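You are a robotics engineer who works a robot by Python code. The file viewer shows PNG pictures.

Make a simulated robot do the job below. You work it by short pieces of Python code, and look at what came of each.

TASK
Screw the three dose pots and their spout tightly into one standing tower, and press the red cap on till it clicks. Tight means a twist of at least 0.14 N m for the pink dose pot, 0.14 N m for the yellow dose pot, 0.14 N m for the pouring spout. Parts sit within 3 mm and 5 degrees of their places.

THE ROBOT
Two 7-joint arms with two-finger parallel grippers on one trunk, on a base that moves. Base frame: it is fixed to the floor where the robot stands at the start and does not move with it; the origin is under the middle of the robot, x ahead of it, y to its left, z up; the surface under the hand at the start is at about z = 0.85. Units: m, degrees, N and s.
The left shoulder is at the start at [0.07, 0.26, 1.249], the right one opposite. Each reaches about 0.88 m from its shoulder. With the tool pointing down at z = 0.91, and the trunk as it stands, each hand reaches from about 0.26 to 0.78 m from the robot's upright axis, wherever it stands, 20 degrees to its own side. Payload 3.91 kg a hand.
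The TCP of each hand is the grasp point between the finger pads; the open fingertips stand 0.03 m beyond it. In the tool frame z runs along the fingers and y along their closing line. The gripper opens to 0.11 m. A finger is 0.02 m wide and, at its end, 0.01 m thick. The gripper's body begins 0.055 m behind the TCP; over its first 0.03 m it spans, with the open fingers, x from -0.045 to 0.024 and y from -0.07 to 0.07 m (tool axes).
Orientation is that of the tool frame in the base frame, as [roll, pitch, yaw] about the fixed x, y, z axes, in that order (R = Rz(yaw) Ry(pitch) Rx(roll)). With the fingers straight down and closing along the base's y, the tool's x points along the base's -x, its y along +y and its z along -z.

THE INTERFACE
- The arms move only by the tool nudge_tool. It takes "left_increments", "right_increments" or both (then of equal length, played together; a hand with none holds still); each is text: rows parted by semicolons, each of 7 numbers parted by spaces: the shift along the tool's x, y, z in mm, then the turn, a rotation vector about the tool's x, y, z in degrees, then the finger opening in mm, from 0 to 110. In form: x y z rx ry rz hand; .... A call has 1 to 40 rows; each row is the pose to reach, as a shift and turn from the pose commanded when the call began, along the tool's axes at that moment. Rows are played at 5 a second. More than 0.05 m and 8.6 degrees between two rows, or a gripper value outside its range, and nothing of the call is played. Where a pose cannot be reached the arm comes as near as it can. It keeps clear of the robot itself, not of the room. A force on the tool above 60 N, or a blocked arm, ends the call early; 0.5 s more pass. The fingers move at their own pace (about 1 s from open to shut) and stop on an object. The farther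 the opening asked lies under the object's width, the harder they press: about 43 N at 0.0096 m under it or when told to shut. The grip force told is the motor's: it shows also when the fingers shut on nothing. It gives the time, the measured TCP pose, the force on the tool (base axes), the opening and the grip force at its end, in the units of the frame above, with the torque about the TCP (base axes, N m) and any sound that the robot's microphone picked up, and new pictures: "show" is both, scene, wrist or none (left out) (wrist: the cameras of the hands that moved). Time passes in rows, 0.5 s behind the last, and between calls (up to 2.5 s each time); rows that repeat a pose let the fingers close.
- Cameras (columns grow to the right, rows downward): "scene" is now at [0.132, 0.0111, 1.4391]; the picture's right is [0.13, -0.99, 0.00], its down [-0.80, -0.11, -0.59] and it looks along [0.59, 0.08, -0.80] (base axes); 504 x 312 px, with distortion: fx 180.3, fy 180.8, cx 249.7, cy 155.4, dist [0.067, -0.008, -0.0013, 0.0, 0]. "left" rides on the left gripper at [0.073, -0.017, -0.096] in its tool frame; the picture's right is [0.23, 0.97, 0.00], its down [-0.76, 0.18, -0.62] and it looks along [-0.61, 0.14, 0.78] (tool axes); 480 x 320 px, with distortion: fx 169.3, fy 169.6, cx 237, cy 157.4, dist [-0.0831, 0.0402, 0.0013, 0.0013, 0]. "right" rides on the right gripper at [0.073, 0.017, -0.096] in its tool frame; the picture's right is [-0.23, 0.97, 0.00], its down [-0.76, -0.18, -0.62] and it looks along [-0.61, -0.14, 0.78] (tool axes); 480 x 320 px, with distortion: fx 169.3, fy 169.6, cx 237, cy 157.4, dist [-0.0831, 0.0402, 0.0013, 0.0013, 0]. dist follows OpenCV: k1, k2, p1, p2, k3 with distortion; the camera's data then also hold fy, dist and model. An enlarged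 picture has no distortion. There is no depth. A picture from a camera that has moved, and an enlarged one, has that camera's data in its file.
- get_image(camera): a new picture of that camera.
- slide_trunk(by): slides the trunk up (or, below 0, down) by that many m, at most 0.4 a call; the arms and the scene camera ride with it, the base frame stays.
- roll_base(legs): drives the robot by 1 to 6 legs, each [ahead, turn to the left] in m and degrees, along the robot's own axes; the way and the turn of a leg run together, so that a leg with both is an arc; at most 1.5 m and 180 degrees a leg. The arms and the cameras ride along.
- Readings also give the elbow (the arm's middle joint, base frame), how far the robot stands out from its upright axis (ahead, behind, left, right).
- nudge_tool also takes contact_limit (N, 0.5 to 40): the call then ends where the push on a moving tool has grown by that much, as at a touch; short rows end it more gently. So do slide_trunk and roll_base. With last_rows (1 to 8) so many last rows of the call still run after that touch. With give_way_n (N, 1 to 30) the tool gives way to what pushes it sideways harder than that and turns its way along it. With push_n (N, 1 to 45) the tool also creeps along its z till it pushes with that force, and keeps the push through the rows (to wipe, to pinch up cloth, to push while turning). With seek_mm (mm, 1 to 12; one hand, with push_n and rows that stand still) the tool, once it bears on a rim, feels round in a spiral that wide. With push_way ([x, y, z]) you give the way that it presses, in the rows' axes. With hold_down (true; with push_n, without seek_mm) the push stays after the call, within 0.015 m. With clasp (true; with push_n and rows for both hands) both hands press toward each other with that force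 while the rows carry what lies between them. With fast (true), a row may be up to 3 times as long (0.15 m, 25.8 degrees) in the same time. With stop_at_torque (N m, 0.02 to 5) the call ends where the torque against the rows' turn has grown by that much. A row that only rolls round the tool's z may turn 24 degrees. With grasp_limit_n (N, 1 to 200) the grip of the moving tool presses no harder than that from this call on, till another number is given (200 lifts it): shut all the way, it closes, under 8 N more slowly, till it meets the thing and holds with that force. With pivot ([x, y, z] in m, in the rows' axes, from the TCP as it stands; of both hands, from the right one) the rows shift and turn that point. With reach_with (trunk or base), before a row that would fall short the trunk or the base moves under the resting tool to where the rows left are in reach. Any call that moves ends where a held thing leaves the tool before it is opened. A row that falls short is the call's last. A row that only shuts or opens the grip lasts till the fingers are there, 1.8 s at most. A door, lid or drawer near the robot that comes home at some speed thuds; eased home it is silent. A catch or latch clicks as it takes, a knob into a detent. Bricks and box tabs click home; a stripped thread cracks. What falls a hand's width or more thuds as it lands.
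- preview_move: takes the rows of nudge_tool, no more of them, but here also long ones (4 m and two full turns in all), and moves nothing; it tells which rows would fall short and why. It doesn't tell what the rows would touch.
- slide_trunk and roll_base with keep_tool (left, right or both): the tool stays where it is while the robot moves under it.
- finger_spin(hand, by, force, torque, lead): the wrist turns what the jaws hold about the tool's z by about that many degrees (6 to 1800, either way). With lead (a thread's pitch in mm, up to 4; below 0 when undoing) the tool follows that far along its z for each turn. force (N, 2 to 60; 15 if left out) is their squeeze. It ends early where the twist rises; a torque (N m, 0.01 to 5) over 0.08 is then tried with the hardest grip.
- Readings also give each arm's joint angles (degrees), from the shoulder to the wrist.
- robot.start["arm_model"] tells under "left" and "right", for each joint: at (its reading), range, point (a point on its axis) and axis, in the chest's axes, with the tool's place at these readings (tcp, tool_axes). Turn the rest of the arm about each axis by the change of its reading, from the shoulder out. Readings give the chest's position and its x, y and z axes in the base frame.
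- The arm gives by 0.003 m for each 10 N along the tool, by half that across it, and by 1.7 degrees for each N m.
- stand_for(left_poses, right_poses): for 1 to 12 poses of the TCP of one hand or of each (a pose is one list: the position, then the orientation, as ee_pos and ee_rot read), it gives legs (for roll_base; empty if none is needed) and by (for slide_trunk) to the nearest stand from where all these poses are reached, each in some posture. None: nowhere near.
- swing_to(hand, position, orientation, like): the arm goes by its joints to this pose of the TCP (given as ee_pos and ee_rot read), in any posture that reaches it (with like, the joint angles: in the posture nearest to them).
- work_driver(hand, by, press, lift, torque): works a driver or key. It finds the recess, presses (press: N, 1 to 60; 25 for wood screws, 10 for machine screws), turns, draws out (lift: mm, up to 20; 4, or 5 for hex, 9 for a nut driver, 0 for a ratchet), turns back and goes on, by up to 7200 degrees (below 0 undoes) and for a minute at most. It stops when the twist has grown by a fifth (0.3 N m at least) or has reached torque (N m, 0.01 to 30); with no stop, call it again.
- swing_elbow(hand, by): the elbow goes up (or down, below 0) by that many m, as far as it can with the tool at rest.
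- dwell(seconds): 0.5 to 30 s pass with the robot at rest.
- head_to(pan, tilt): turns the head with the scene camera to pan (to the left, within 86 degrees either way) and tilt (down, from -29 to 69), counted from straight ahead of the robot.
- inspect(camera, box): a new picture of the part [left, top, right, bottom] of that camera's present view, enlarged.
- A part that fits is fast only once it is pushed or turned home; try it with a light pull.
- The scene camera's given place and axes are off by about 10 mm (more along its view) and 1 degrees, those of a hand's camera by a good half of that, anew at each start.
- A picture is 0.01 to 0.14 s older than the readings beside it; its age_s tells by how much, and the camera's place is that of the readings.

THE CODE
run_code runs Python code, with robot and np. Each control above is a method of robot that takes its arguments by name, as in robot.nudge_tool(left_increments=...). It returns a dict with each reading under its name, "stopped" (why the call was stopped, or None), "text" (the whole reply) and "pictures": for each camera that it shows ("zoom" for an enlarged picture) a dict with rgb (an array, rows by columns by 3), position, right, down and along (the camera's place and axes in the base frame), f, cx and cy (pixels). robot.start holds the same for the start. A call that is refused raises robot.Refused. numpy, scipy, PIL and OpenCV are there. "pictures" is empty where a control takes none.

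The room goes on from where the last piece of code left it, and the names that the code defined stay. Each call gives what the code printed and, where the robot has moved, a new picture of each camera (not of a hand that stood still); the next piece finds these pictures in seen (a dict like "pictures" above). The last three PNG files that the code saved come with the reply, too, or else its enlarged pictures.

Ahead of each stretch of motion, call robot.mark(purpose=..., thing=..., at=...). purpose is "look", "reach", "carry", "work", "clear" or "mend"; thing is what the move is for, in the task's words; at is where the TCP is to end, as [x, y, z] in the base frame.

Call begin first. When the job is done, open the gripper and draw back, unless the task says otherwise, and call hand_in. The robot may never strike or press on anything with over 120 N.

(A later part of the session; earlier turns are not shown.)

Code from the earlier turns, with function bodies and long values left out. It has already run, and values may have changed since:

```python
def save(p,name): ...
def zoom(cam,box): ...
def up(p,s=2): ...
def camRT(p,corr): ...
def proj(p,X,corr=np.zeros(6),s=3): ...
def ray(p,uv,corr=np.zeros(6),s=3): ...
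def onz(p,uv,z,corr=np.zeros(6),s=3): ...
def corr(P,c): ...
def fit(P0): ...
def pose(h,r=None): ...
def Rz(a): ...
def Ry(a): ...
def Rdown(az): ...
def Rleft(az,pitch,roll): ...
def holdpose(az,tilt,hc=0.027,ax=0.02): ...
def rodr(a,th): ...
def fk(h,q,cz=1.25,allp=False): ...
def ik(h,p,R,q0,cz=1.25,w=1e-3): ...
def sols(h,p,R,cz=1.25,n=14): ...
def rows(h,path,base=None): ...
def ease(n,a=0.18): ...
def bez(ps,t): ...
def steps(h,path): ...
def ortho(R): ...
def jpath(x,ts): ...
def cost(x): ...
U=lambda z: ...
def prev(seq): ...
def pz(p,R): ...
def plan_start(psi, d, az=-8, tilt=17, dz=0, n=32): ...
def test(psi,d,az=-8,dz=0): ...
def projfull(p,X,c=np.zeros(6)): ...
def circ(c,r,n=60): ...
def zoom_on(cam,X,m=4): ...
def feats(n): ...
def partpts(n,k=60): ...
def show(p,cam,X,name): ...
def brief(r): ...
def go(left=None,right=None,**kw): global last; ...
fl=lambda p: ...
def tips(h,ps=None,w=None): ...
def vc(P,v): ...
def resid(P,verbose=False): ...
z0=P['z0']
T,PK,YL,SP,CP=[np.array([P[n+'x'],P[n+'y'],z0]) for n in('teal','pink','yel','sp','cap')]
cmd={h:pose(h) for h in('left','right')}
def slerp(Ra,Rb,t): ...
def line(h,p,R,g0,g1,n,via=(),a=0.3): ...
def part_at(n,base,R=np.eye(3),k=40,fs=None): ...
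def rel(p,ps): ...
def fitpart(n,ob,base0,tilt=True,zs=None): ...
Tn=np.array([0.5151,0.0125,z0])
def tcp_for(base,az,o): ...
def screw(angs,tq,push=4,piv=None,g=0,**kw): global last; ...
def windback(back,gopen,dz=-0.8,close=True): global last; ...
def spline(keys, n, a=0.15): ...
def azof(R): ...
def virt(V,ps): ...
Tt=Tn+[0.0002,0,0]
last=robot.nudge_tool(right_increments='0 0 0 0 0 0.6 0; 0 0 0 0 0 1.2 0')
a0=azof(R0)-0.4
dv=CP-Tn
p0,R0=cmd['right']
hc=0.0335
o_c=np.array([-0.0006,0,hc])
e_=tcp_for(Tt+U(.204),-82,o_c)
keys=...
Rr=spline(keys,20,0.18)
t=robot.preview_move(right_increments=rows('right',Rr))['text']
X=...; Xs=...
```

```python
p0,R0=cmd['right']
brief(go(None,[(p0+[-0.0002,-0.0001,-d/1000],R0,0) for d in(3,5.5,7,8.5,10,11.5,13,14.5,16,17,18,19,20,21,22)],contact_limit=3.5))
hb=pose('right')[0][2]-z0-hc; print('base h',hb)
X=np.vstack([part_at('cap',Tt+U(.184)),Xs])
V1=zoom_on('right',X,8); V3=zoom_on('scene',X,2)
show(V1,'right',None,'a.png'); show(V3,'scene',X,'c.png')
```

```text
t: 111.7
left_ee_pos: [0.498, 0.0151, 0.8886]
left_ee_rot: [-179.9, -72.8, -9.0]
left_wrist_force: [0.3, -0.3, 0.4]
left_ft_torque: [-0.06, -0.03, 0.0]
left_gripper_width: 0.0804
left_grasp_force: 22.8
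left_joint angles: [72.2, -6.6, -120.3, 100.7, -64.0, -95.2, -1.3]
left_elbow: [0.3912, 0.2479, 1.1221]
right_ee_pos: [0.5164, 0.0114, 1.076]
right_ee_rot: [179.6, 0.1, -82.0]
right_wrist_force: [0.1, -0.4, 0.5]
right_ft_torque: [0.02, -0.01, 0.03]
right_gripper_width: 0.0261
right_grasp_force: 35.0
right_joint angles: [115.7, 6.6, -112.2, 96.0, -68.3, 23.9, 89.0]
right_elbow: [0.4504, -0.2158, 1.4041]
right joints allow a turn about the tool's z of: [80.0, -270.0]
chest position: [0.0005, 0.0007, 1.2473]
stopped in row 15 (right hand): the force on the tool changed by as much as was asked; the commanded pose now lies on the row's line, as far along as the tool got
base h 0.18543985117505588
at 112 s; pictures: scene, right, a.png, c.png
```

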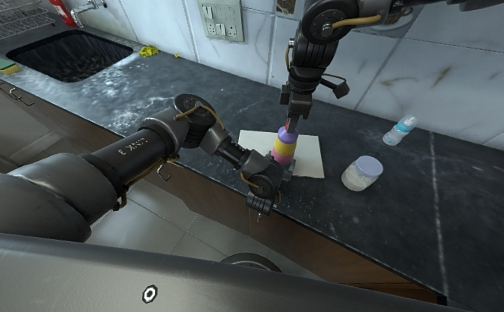

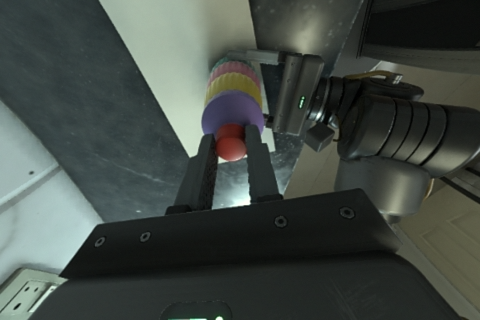

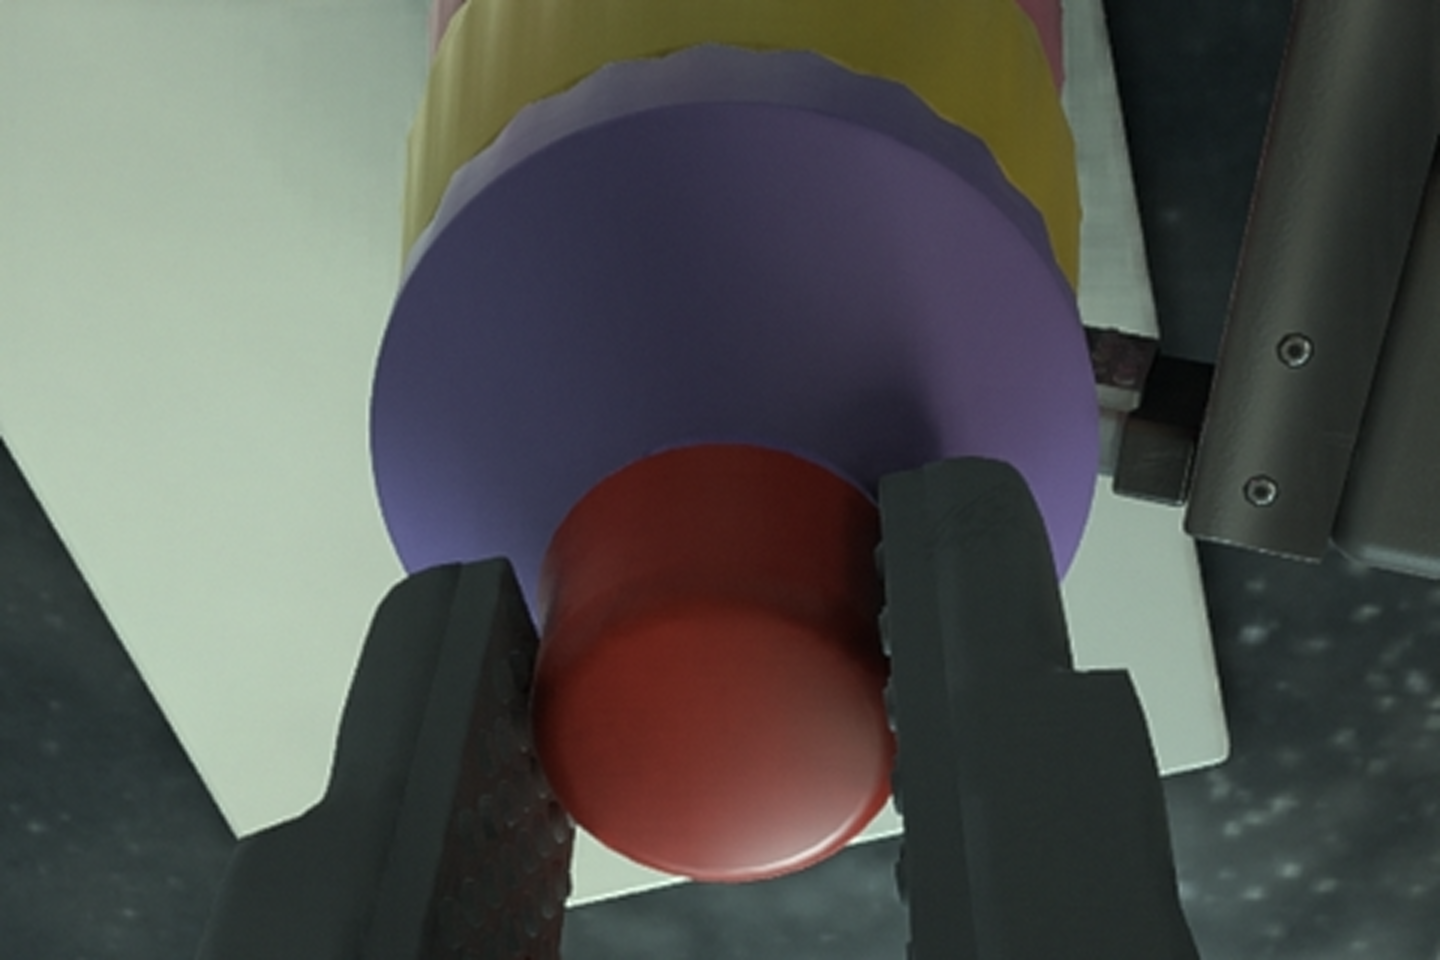

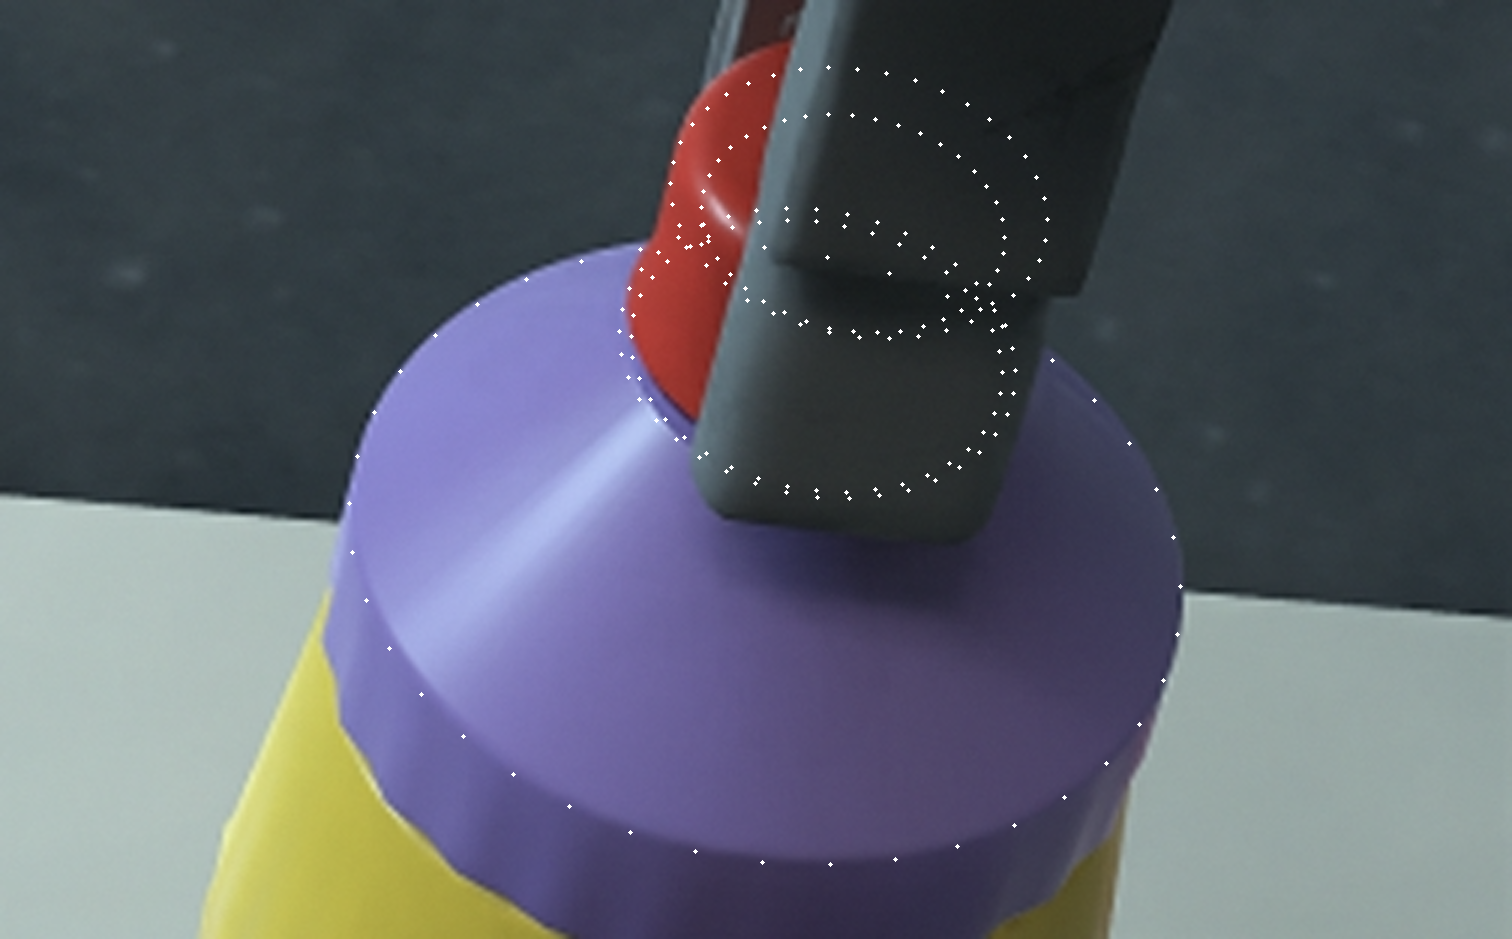

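```python
robot.mark(purpose="work",thing="red cap",at=fl(Tt+U(hc+.183)))
last=robot.nudge_tool(right_increments='; '.join(['0 0 0 0 0 0 0']*7),push_n=20); cmd['right']=pose('right'); print(last['text'])
print('base h',pose('right')[0][2]-z0-hc)
V1=zoom_on('right',X,8); V3=zoom_on('scene',X,2)
show(V1,'right',None,'a.png'); show(V3,'scene',X,'c.png')
```

```text
t: 113.4
left_ee_pos: [0.4978, 0.0152, 0.8885]
left_ee_rot: [179.9, -72.6, -8.8]
left_wrist_force: [3.9, 1.1, 0.6]
left_mean force: [2.36, 0.26, 0.06]
left_ft_torque: [-0.13, 0.08, 0.01]
left_gripper_width: 0.0804
left_grasp_force: 22.6
left_joint angles: [72.4, -6.8, -120.7, 100.5, -63.9, -94.8, -0.9]
left_elbow: [0.3894, 0.2473, 1.1229]
right_ee_pos: [0.5155, 0.0123, 1.0731]
right_ee_rot: [179.9, 0.2, -82.0]
right_wrist_force: [-1.2, -0.7, 18.1]
right_mean force: [-0.64, -1.03, 16.42]
right_ft_torque: [-0.01, 0.0, 0.04]
right_gripper_width: 0.0261
right_grasp_force: 34.6
right_joint angles: [115.4, 6.7, -112.2, 96.0, -68.2, 23.3, 89.0]
right_elbow: [0.4508, -0.2149, 1.3996]
right joints allow a turn about the tool's z of: [80.0, -270.0]
trunk travel left (down, up): [-0.759, 0.181]
robot x, y, heading: [0.0006, -0.0027, 7.8]
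stands out: [0.569, 0.284, 0.323, 0.34]
chest position: [-0.0015, -0.0, 1.2483]
chest axes: [[0.9902, 0.1399, 0.0011], [-0.1399, 0.9902, -0.0001], [-0.0011, 0.0, 1.0]]
head pan, tilt: [7.7, 53.5]
heard: snap
base h 0.18253985117505575
at 113 s; pictures: scene, a.png, c.png
```

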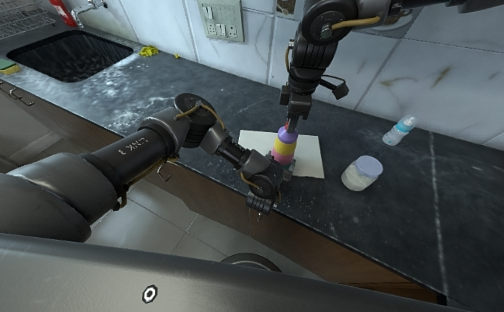

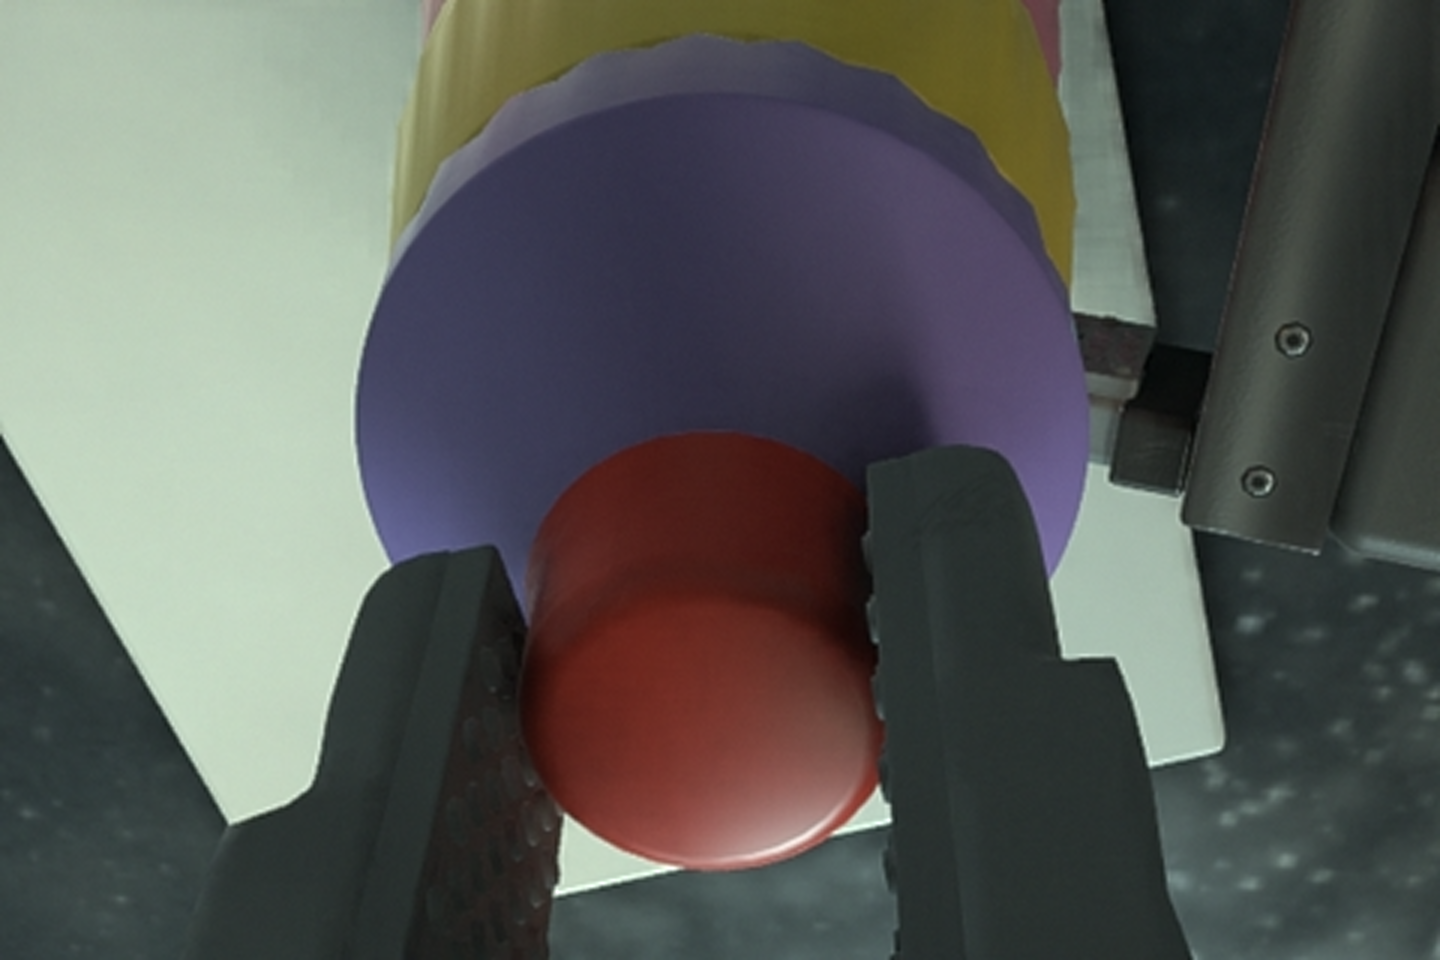

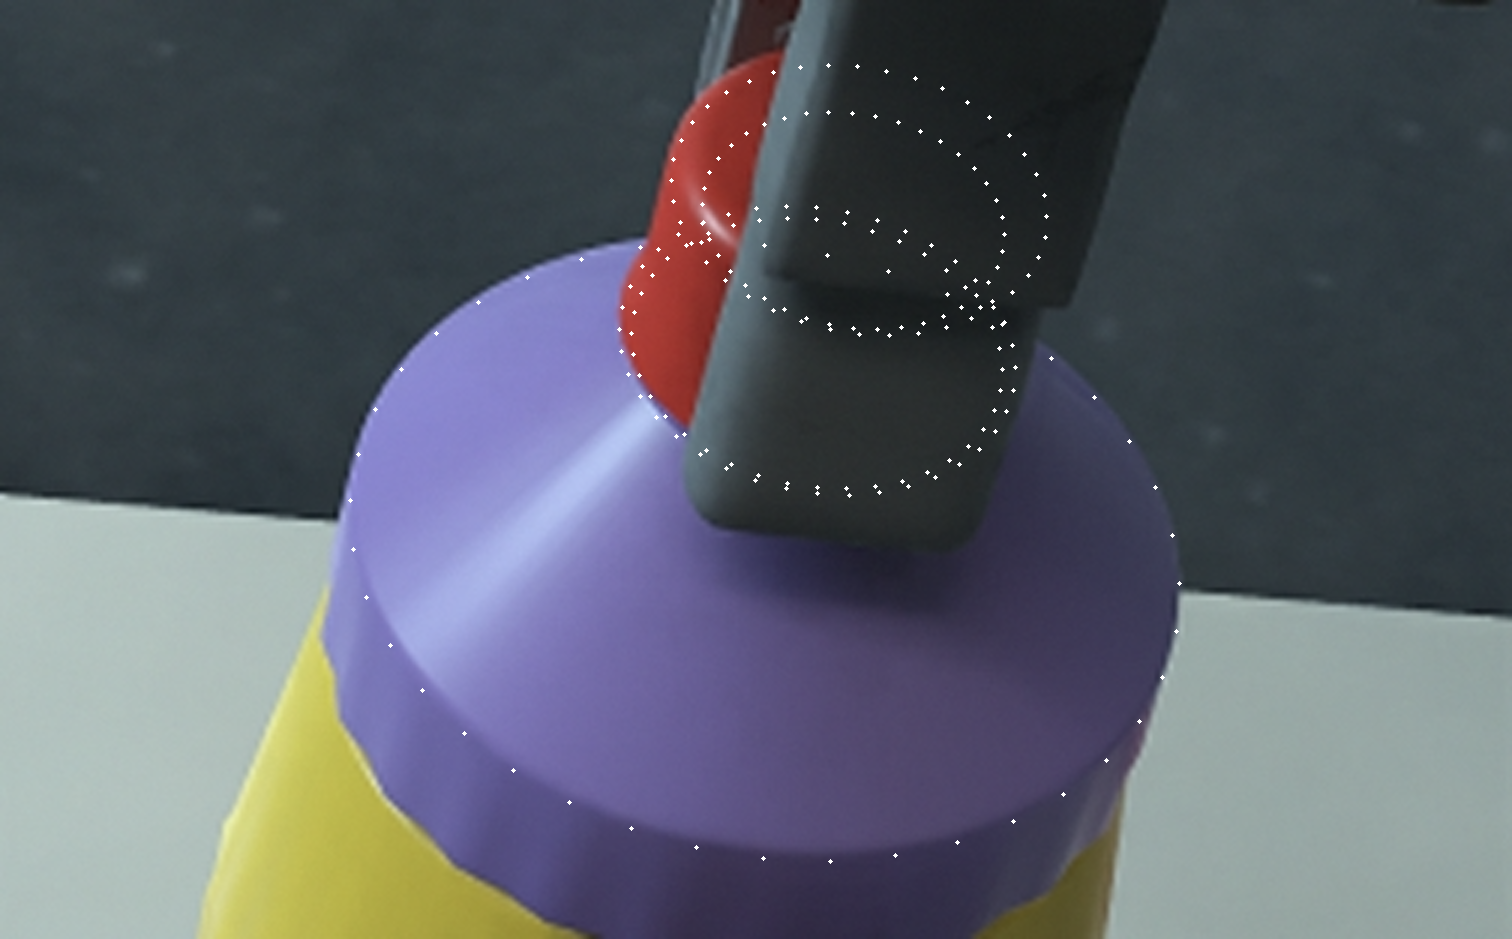

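```python
def lift(mm):
    global last
    last=robot.nudge_tool(right_increments='; '.join(['0 0 %.2f 0 0 0 0'%-mm]*3)); cmd['right']=pose('right')
    print(mm,last['right_wrist_force'],last.get('right_mean force'),last.get('left_mean force'),last['right_ee_pos'],[l for l in last['text'].split('\n') if 'heard' in l or 'stopp' in l])
    return last['right_wrist_force'][2]
f=lift(1.5)
if f>-1.0: f=lift(max(0,f)*0.27+1.0)
V3=zoom_on('scene',X,2); show(V3,'scene',X,'c.png')
```

```text
1.5 [-0.5, -1.6, 17.7] [-0.63, -1.12, 16.36] [2.15, 1.03, 0.18] [0.5155, 0.0126, 1.0732] []
5.779 [0.3, 0.2, 3.1] [-0.29, 0.04, 3.27] [-0.23, 0.9, -0.27] [0.5158, 0.0124, 1.0735] []
at 115 s; pictures: scene, c.png
```

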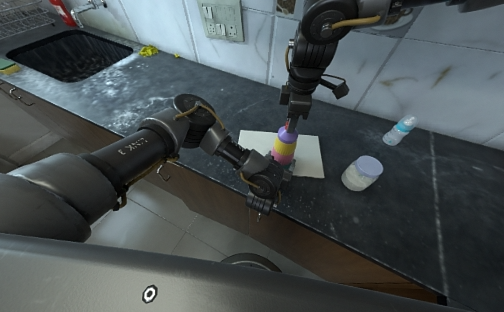

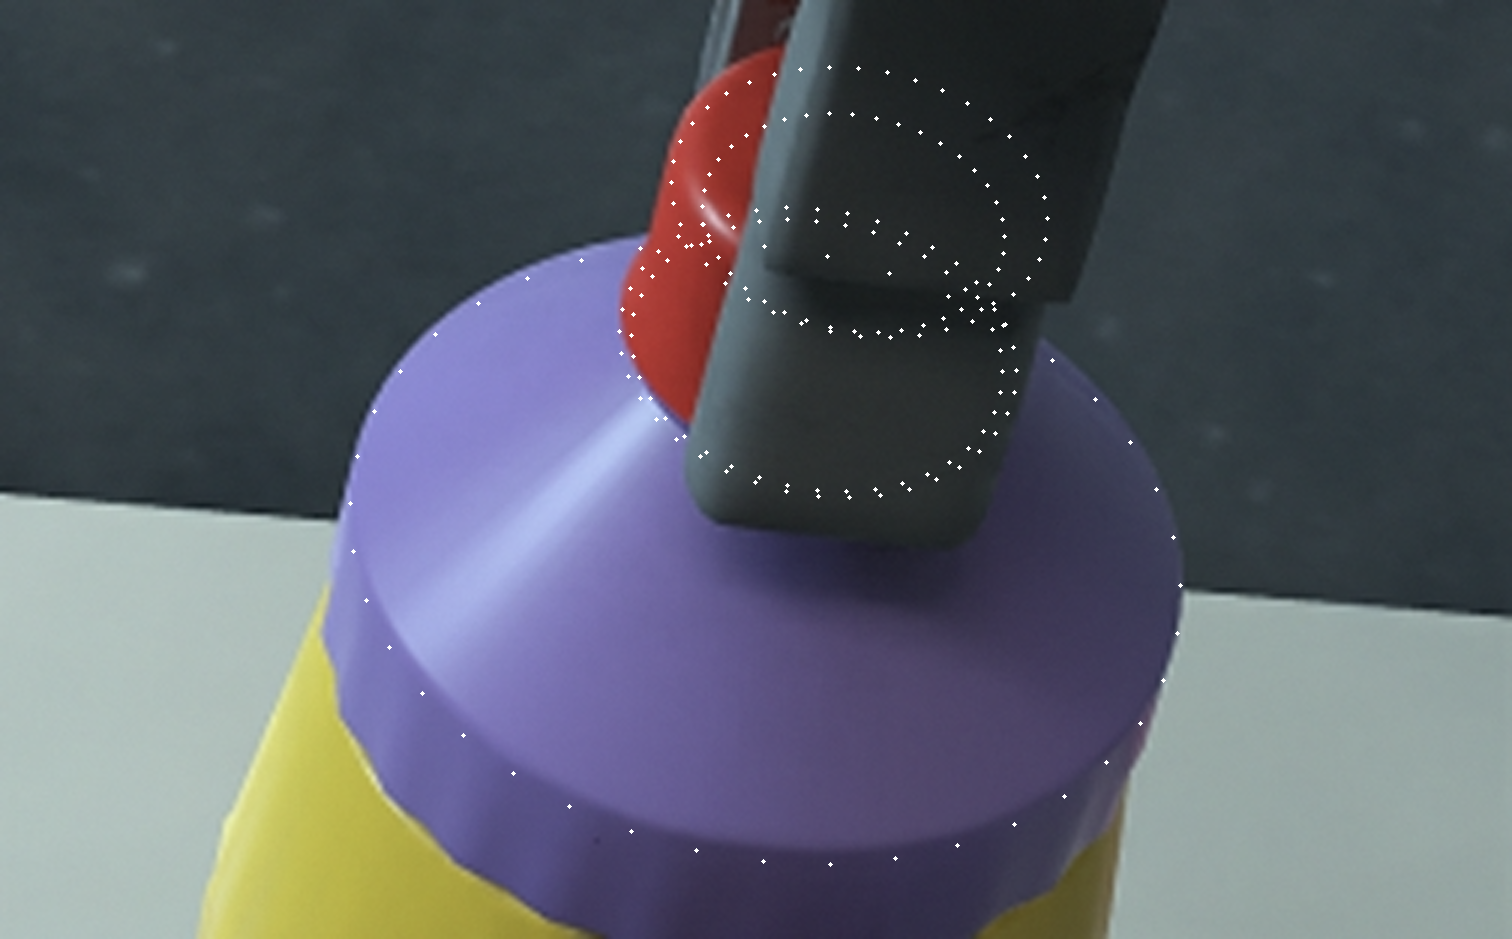

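```python
f=lift(3.0)
V3=zoom_on('scene',X,2); show(V3,'scene',X,'c.png')
```

```text
3.0 [1.1, 0.4, -2.1] [0.31, -0.15, -2.73] [-0.4, 0.1, 1.31] [0.5172, 0.0122, 1.0753] []
at 116 s; pictures: scene, c.png
```

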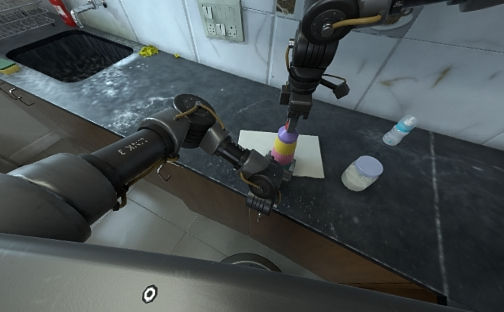

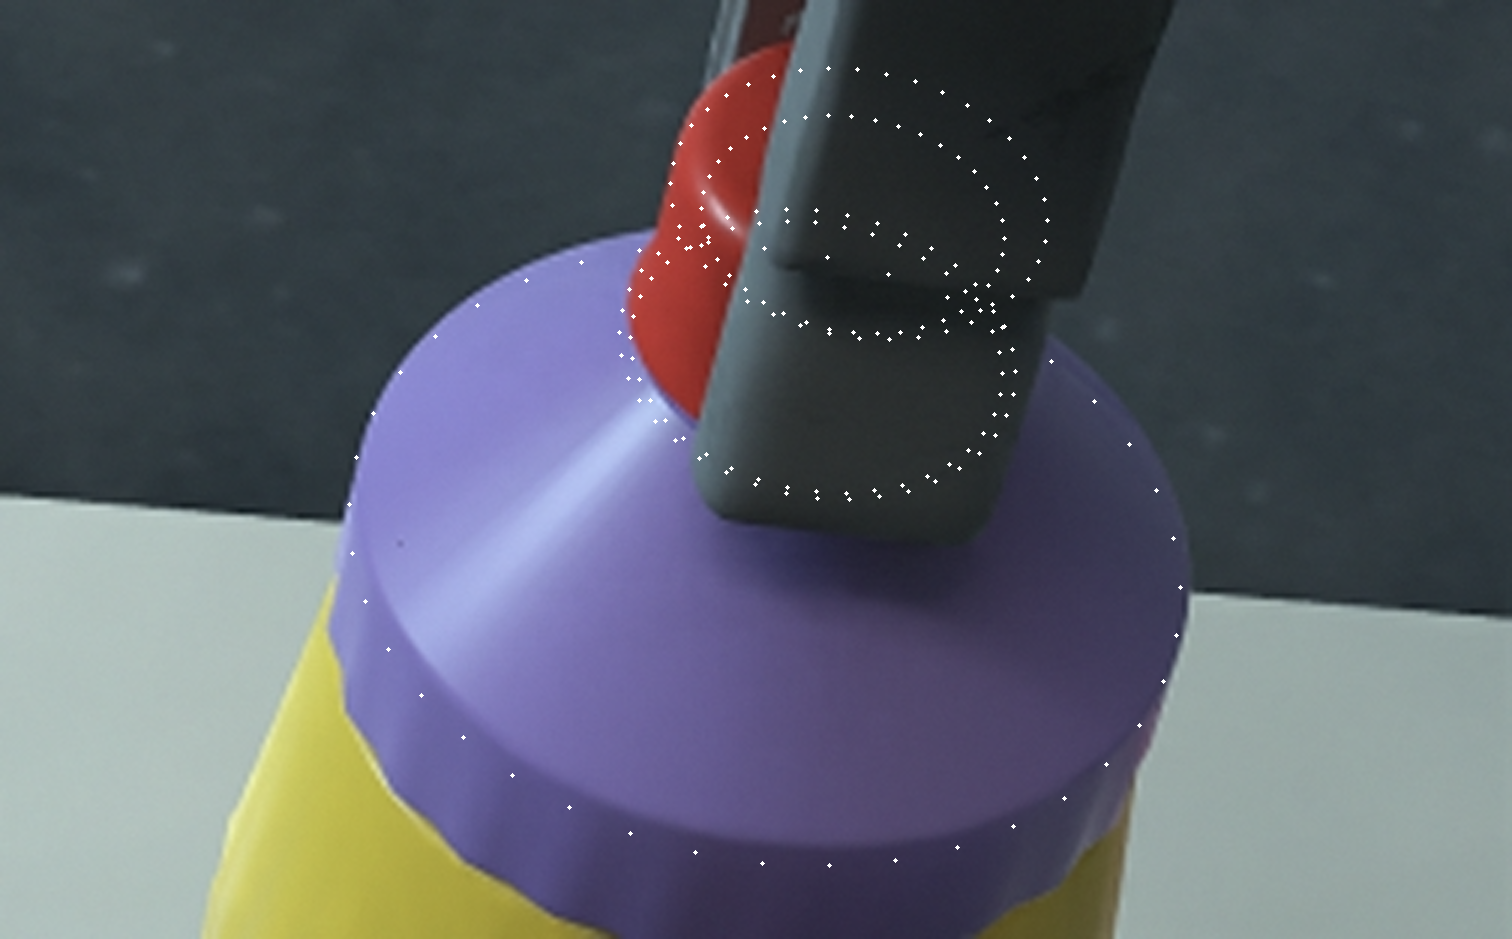

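```python
cmd={h:pose(h) for h in('left','right')}
p0,R0=cmd['right']; q0,Q0=cmd['left']
er=p0+[-0.015,-0.12,0.06]; el=q0-0.085*Q0[:,2]+[0,0.005,0.02]
n=12
Rr=[(p0+U(-.0015),R0,0),(p0+U(-.0015),R0,60),(p0+U(-.0015),R0,60),(p0+U(-.0015),R0,60)]+[(bez([p0,p0+U(.06),er],t),R0,60+20*t) for t in ease(n,.3)]
L=[(q0,Q0,0),(q0,Q0,0),(q0,Q0,106),(q0,Q0,106)]+[(bez([q0,q0-0.05*Q0[:,2],el],t),slerp(Q0,Rleft(-14,67,180),t*t),106) for t in ease(n,.3)]
t=robot.preview_move(left_increments=rows('left',L),right_increments=rows('right',Rr))['text']; print(t,steps('left',L),steps('right',Rr))
if t.startswith('every'):
    robot.mark(purpose="clear",thing="tower of dose pots with spout and red cap",at=fl(er))
    brief(go(L,Rr))
    X=np.vstack([part_at('teal',Tn),part_at('cap',Tt+U(.184))])
    V3=zoom_on('scene',X,6); show(V3,'scene',None,'c.png')
    V2=zoom('left',[120,0,400,220]); show(V2,'left',None,'b.png')
```

```text
every row is in reach [0.0113 1.4246] [0.0223 0.    ]
t: 120.1
left_ee_pos: [0.4167, 0.0327, 0.9349]
left_ee_rot: [-179.6, -66.8, -14.5]
left_wrist_force: [0.1, 1.0, 0.0]
left_ft_torque: [0.03, -0.03, 0.02]
left_gripper_width: 0.1066
left_grasp_force: 0.2
left_joint angles: [62.8, 8.1, -104.6, 125.1, -48.9, -102.3, -38.9]
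left_elbow: [0.3583, 0.338, 1.0682]
right_ee_pos: [0.5, -0.1091, 1.1364]
right_ee_rot: [179.5, 0.3, -82.0]
right_wrist_force: [1.4, 0.6, 0.4]
right_ft_torque: [0.03, -0.04, -0.01]
right_gripper_width: 0.0789
right_grasp_force: 0.1
right_joint angles: [126.7, 24.1, -114.7, 111.8, -69.4, 28.2, 85.7]
right_elbow: [0.4158, -0.3353, 1.4527]
left joints allow a turn about the tool's z of: [130.0, -10.0]
right joints allow a turn about the tool's z of: [80.0, -260.0]
chest position: [0.0005, 0.0005, 1.2488]
at 120 s; pictures: scene, right, left, c.png, b.png
```

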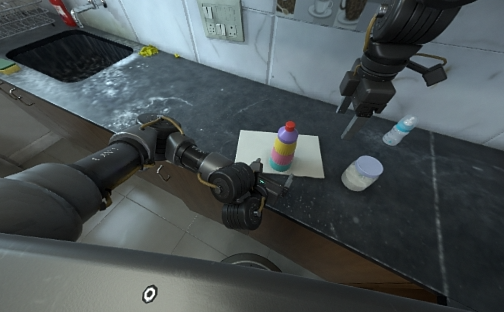

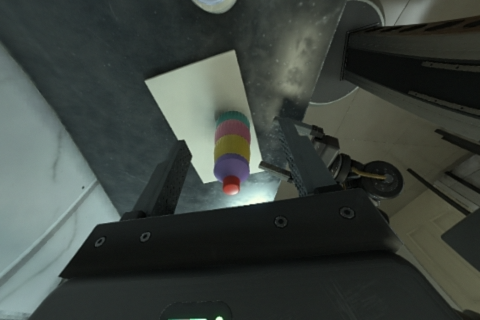

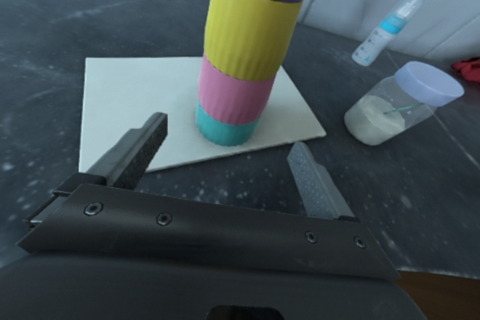

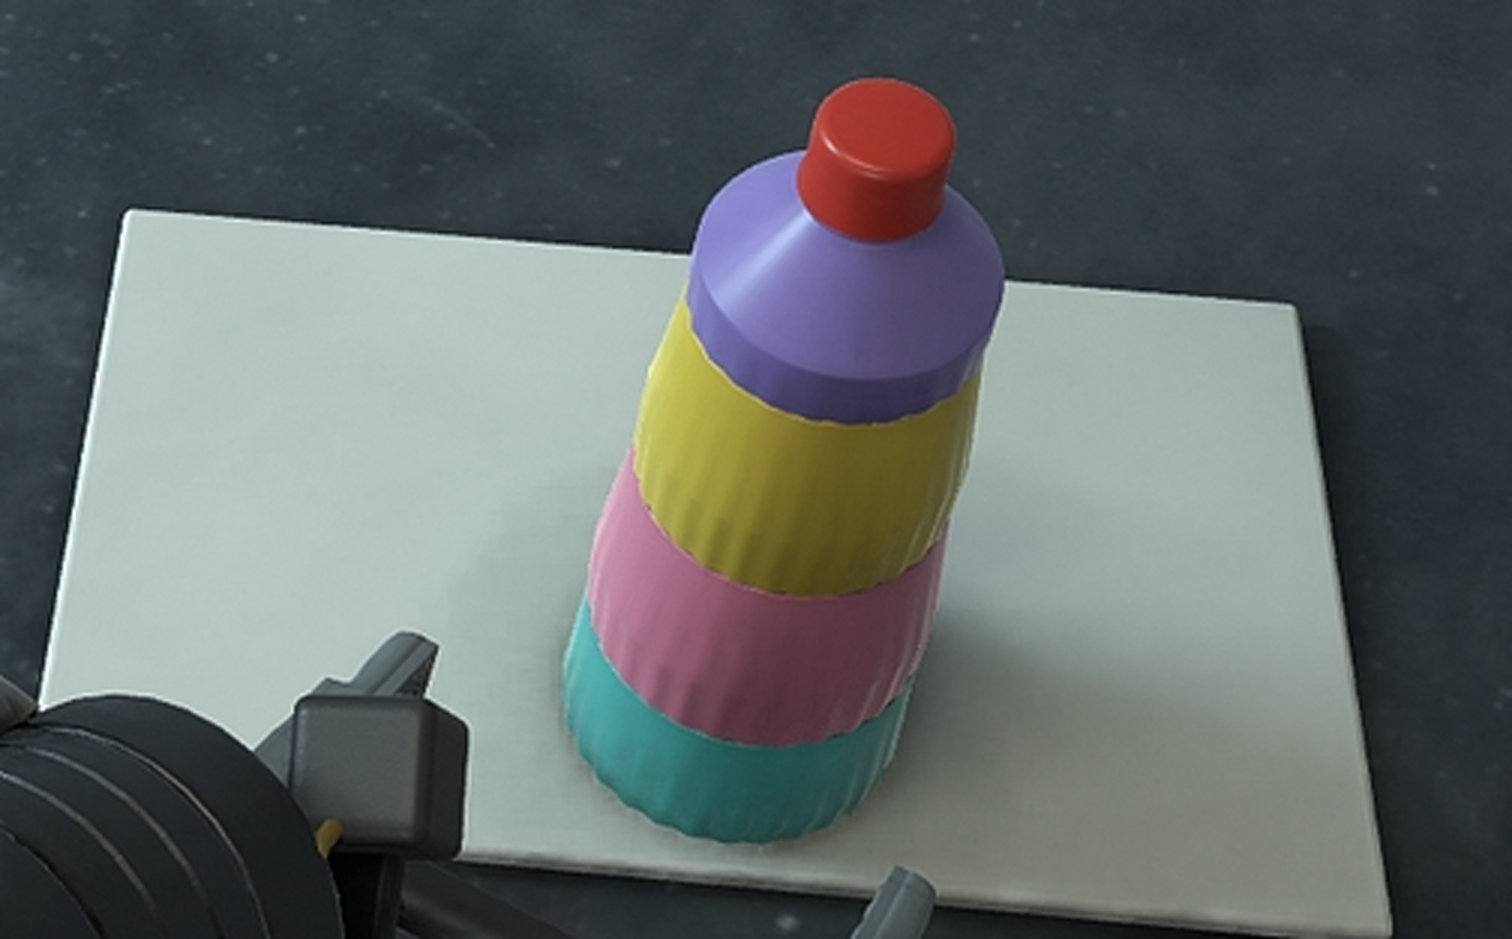

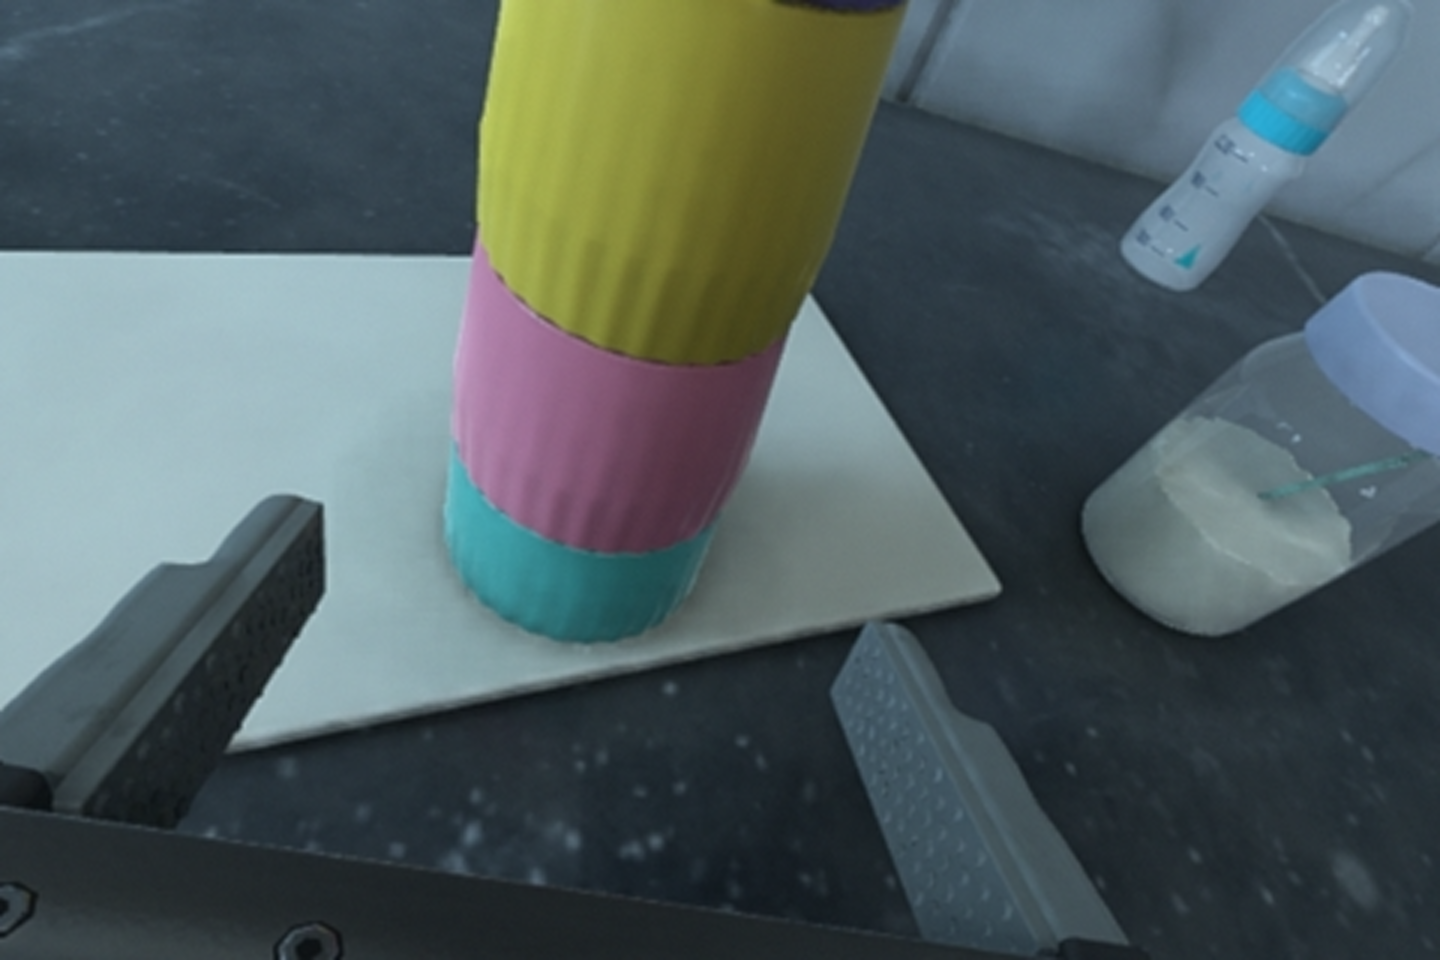

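Request:
hand_in()

```text
Handed in.
```

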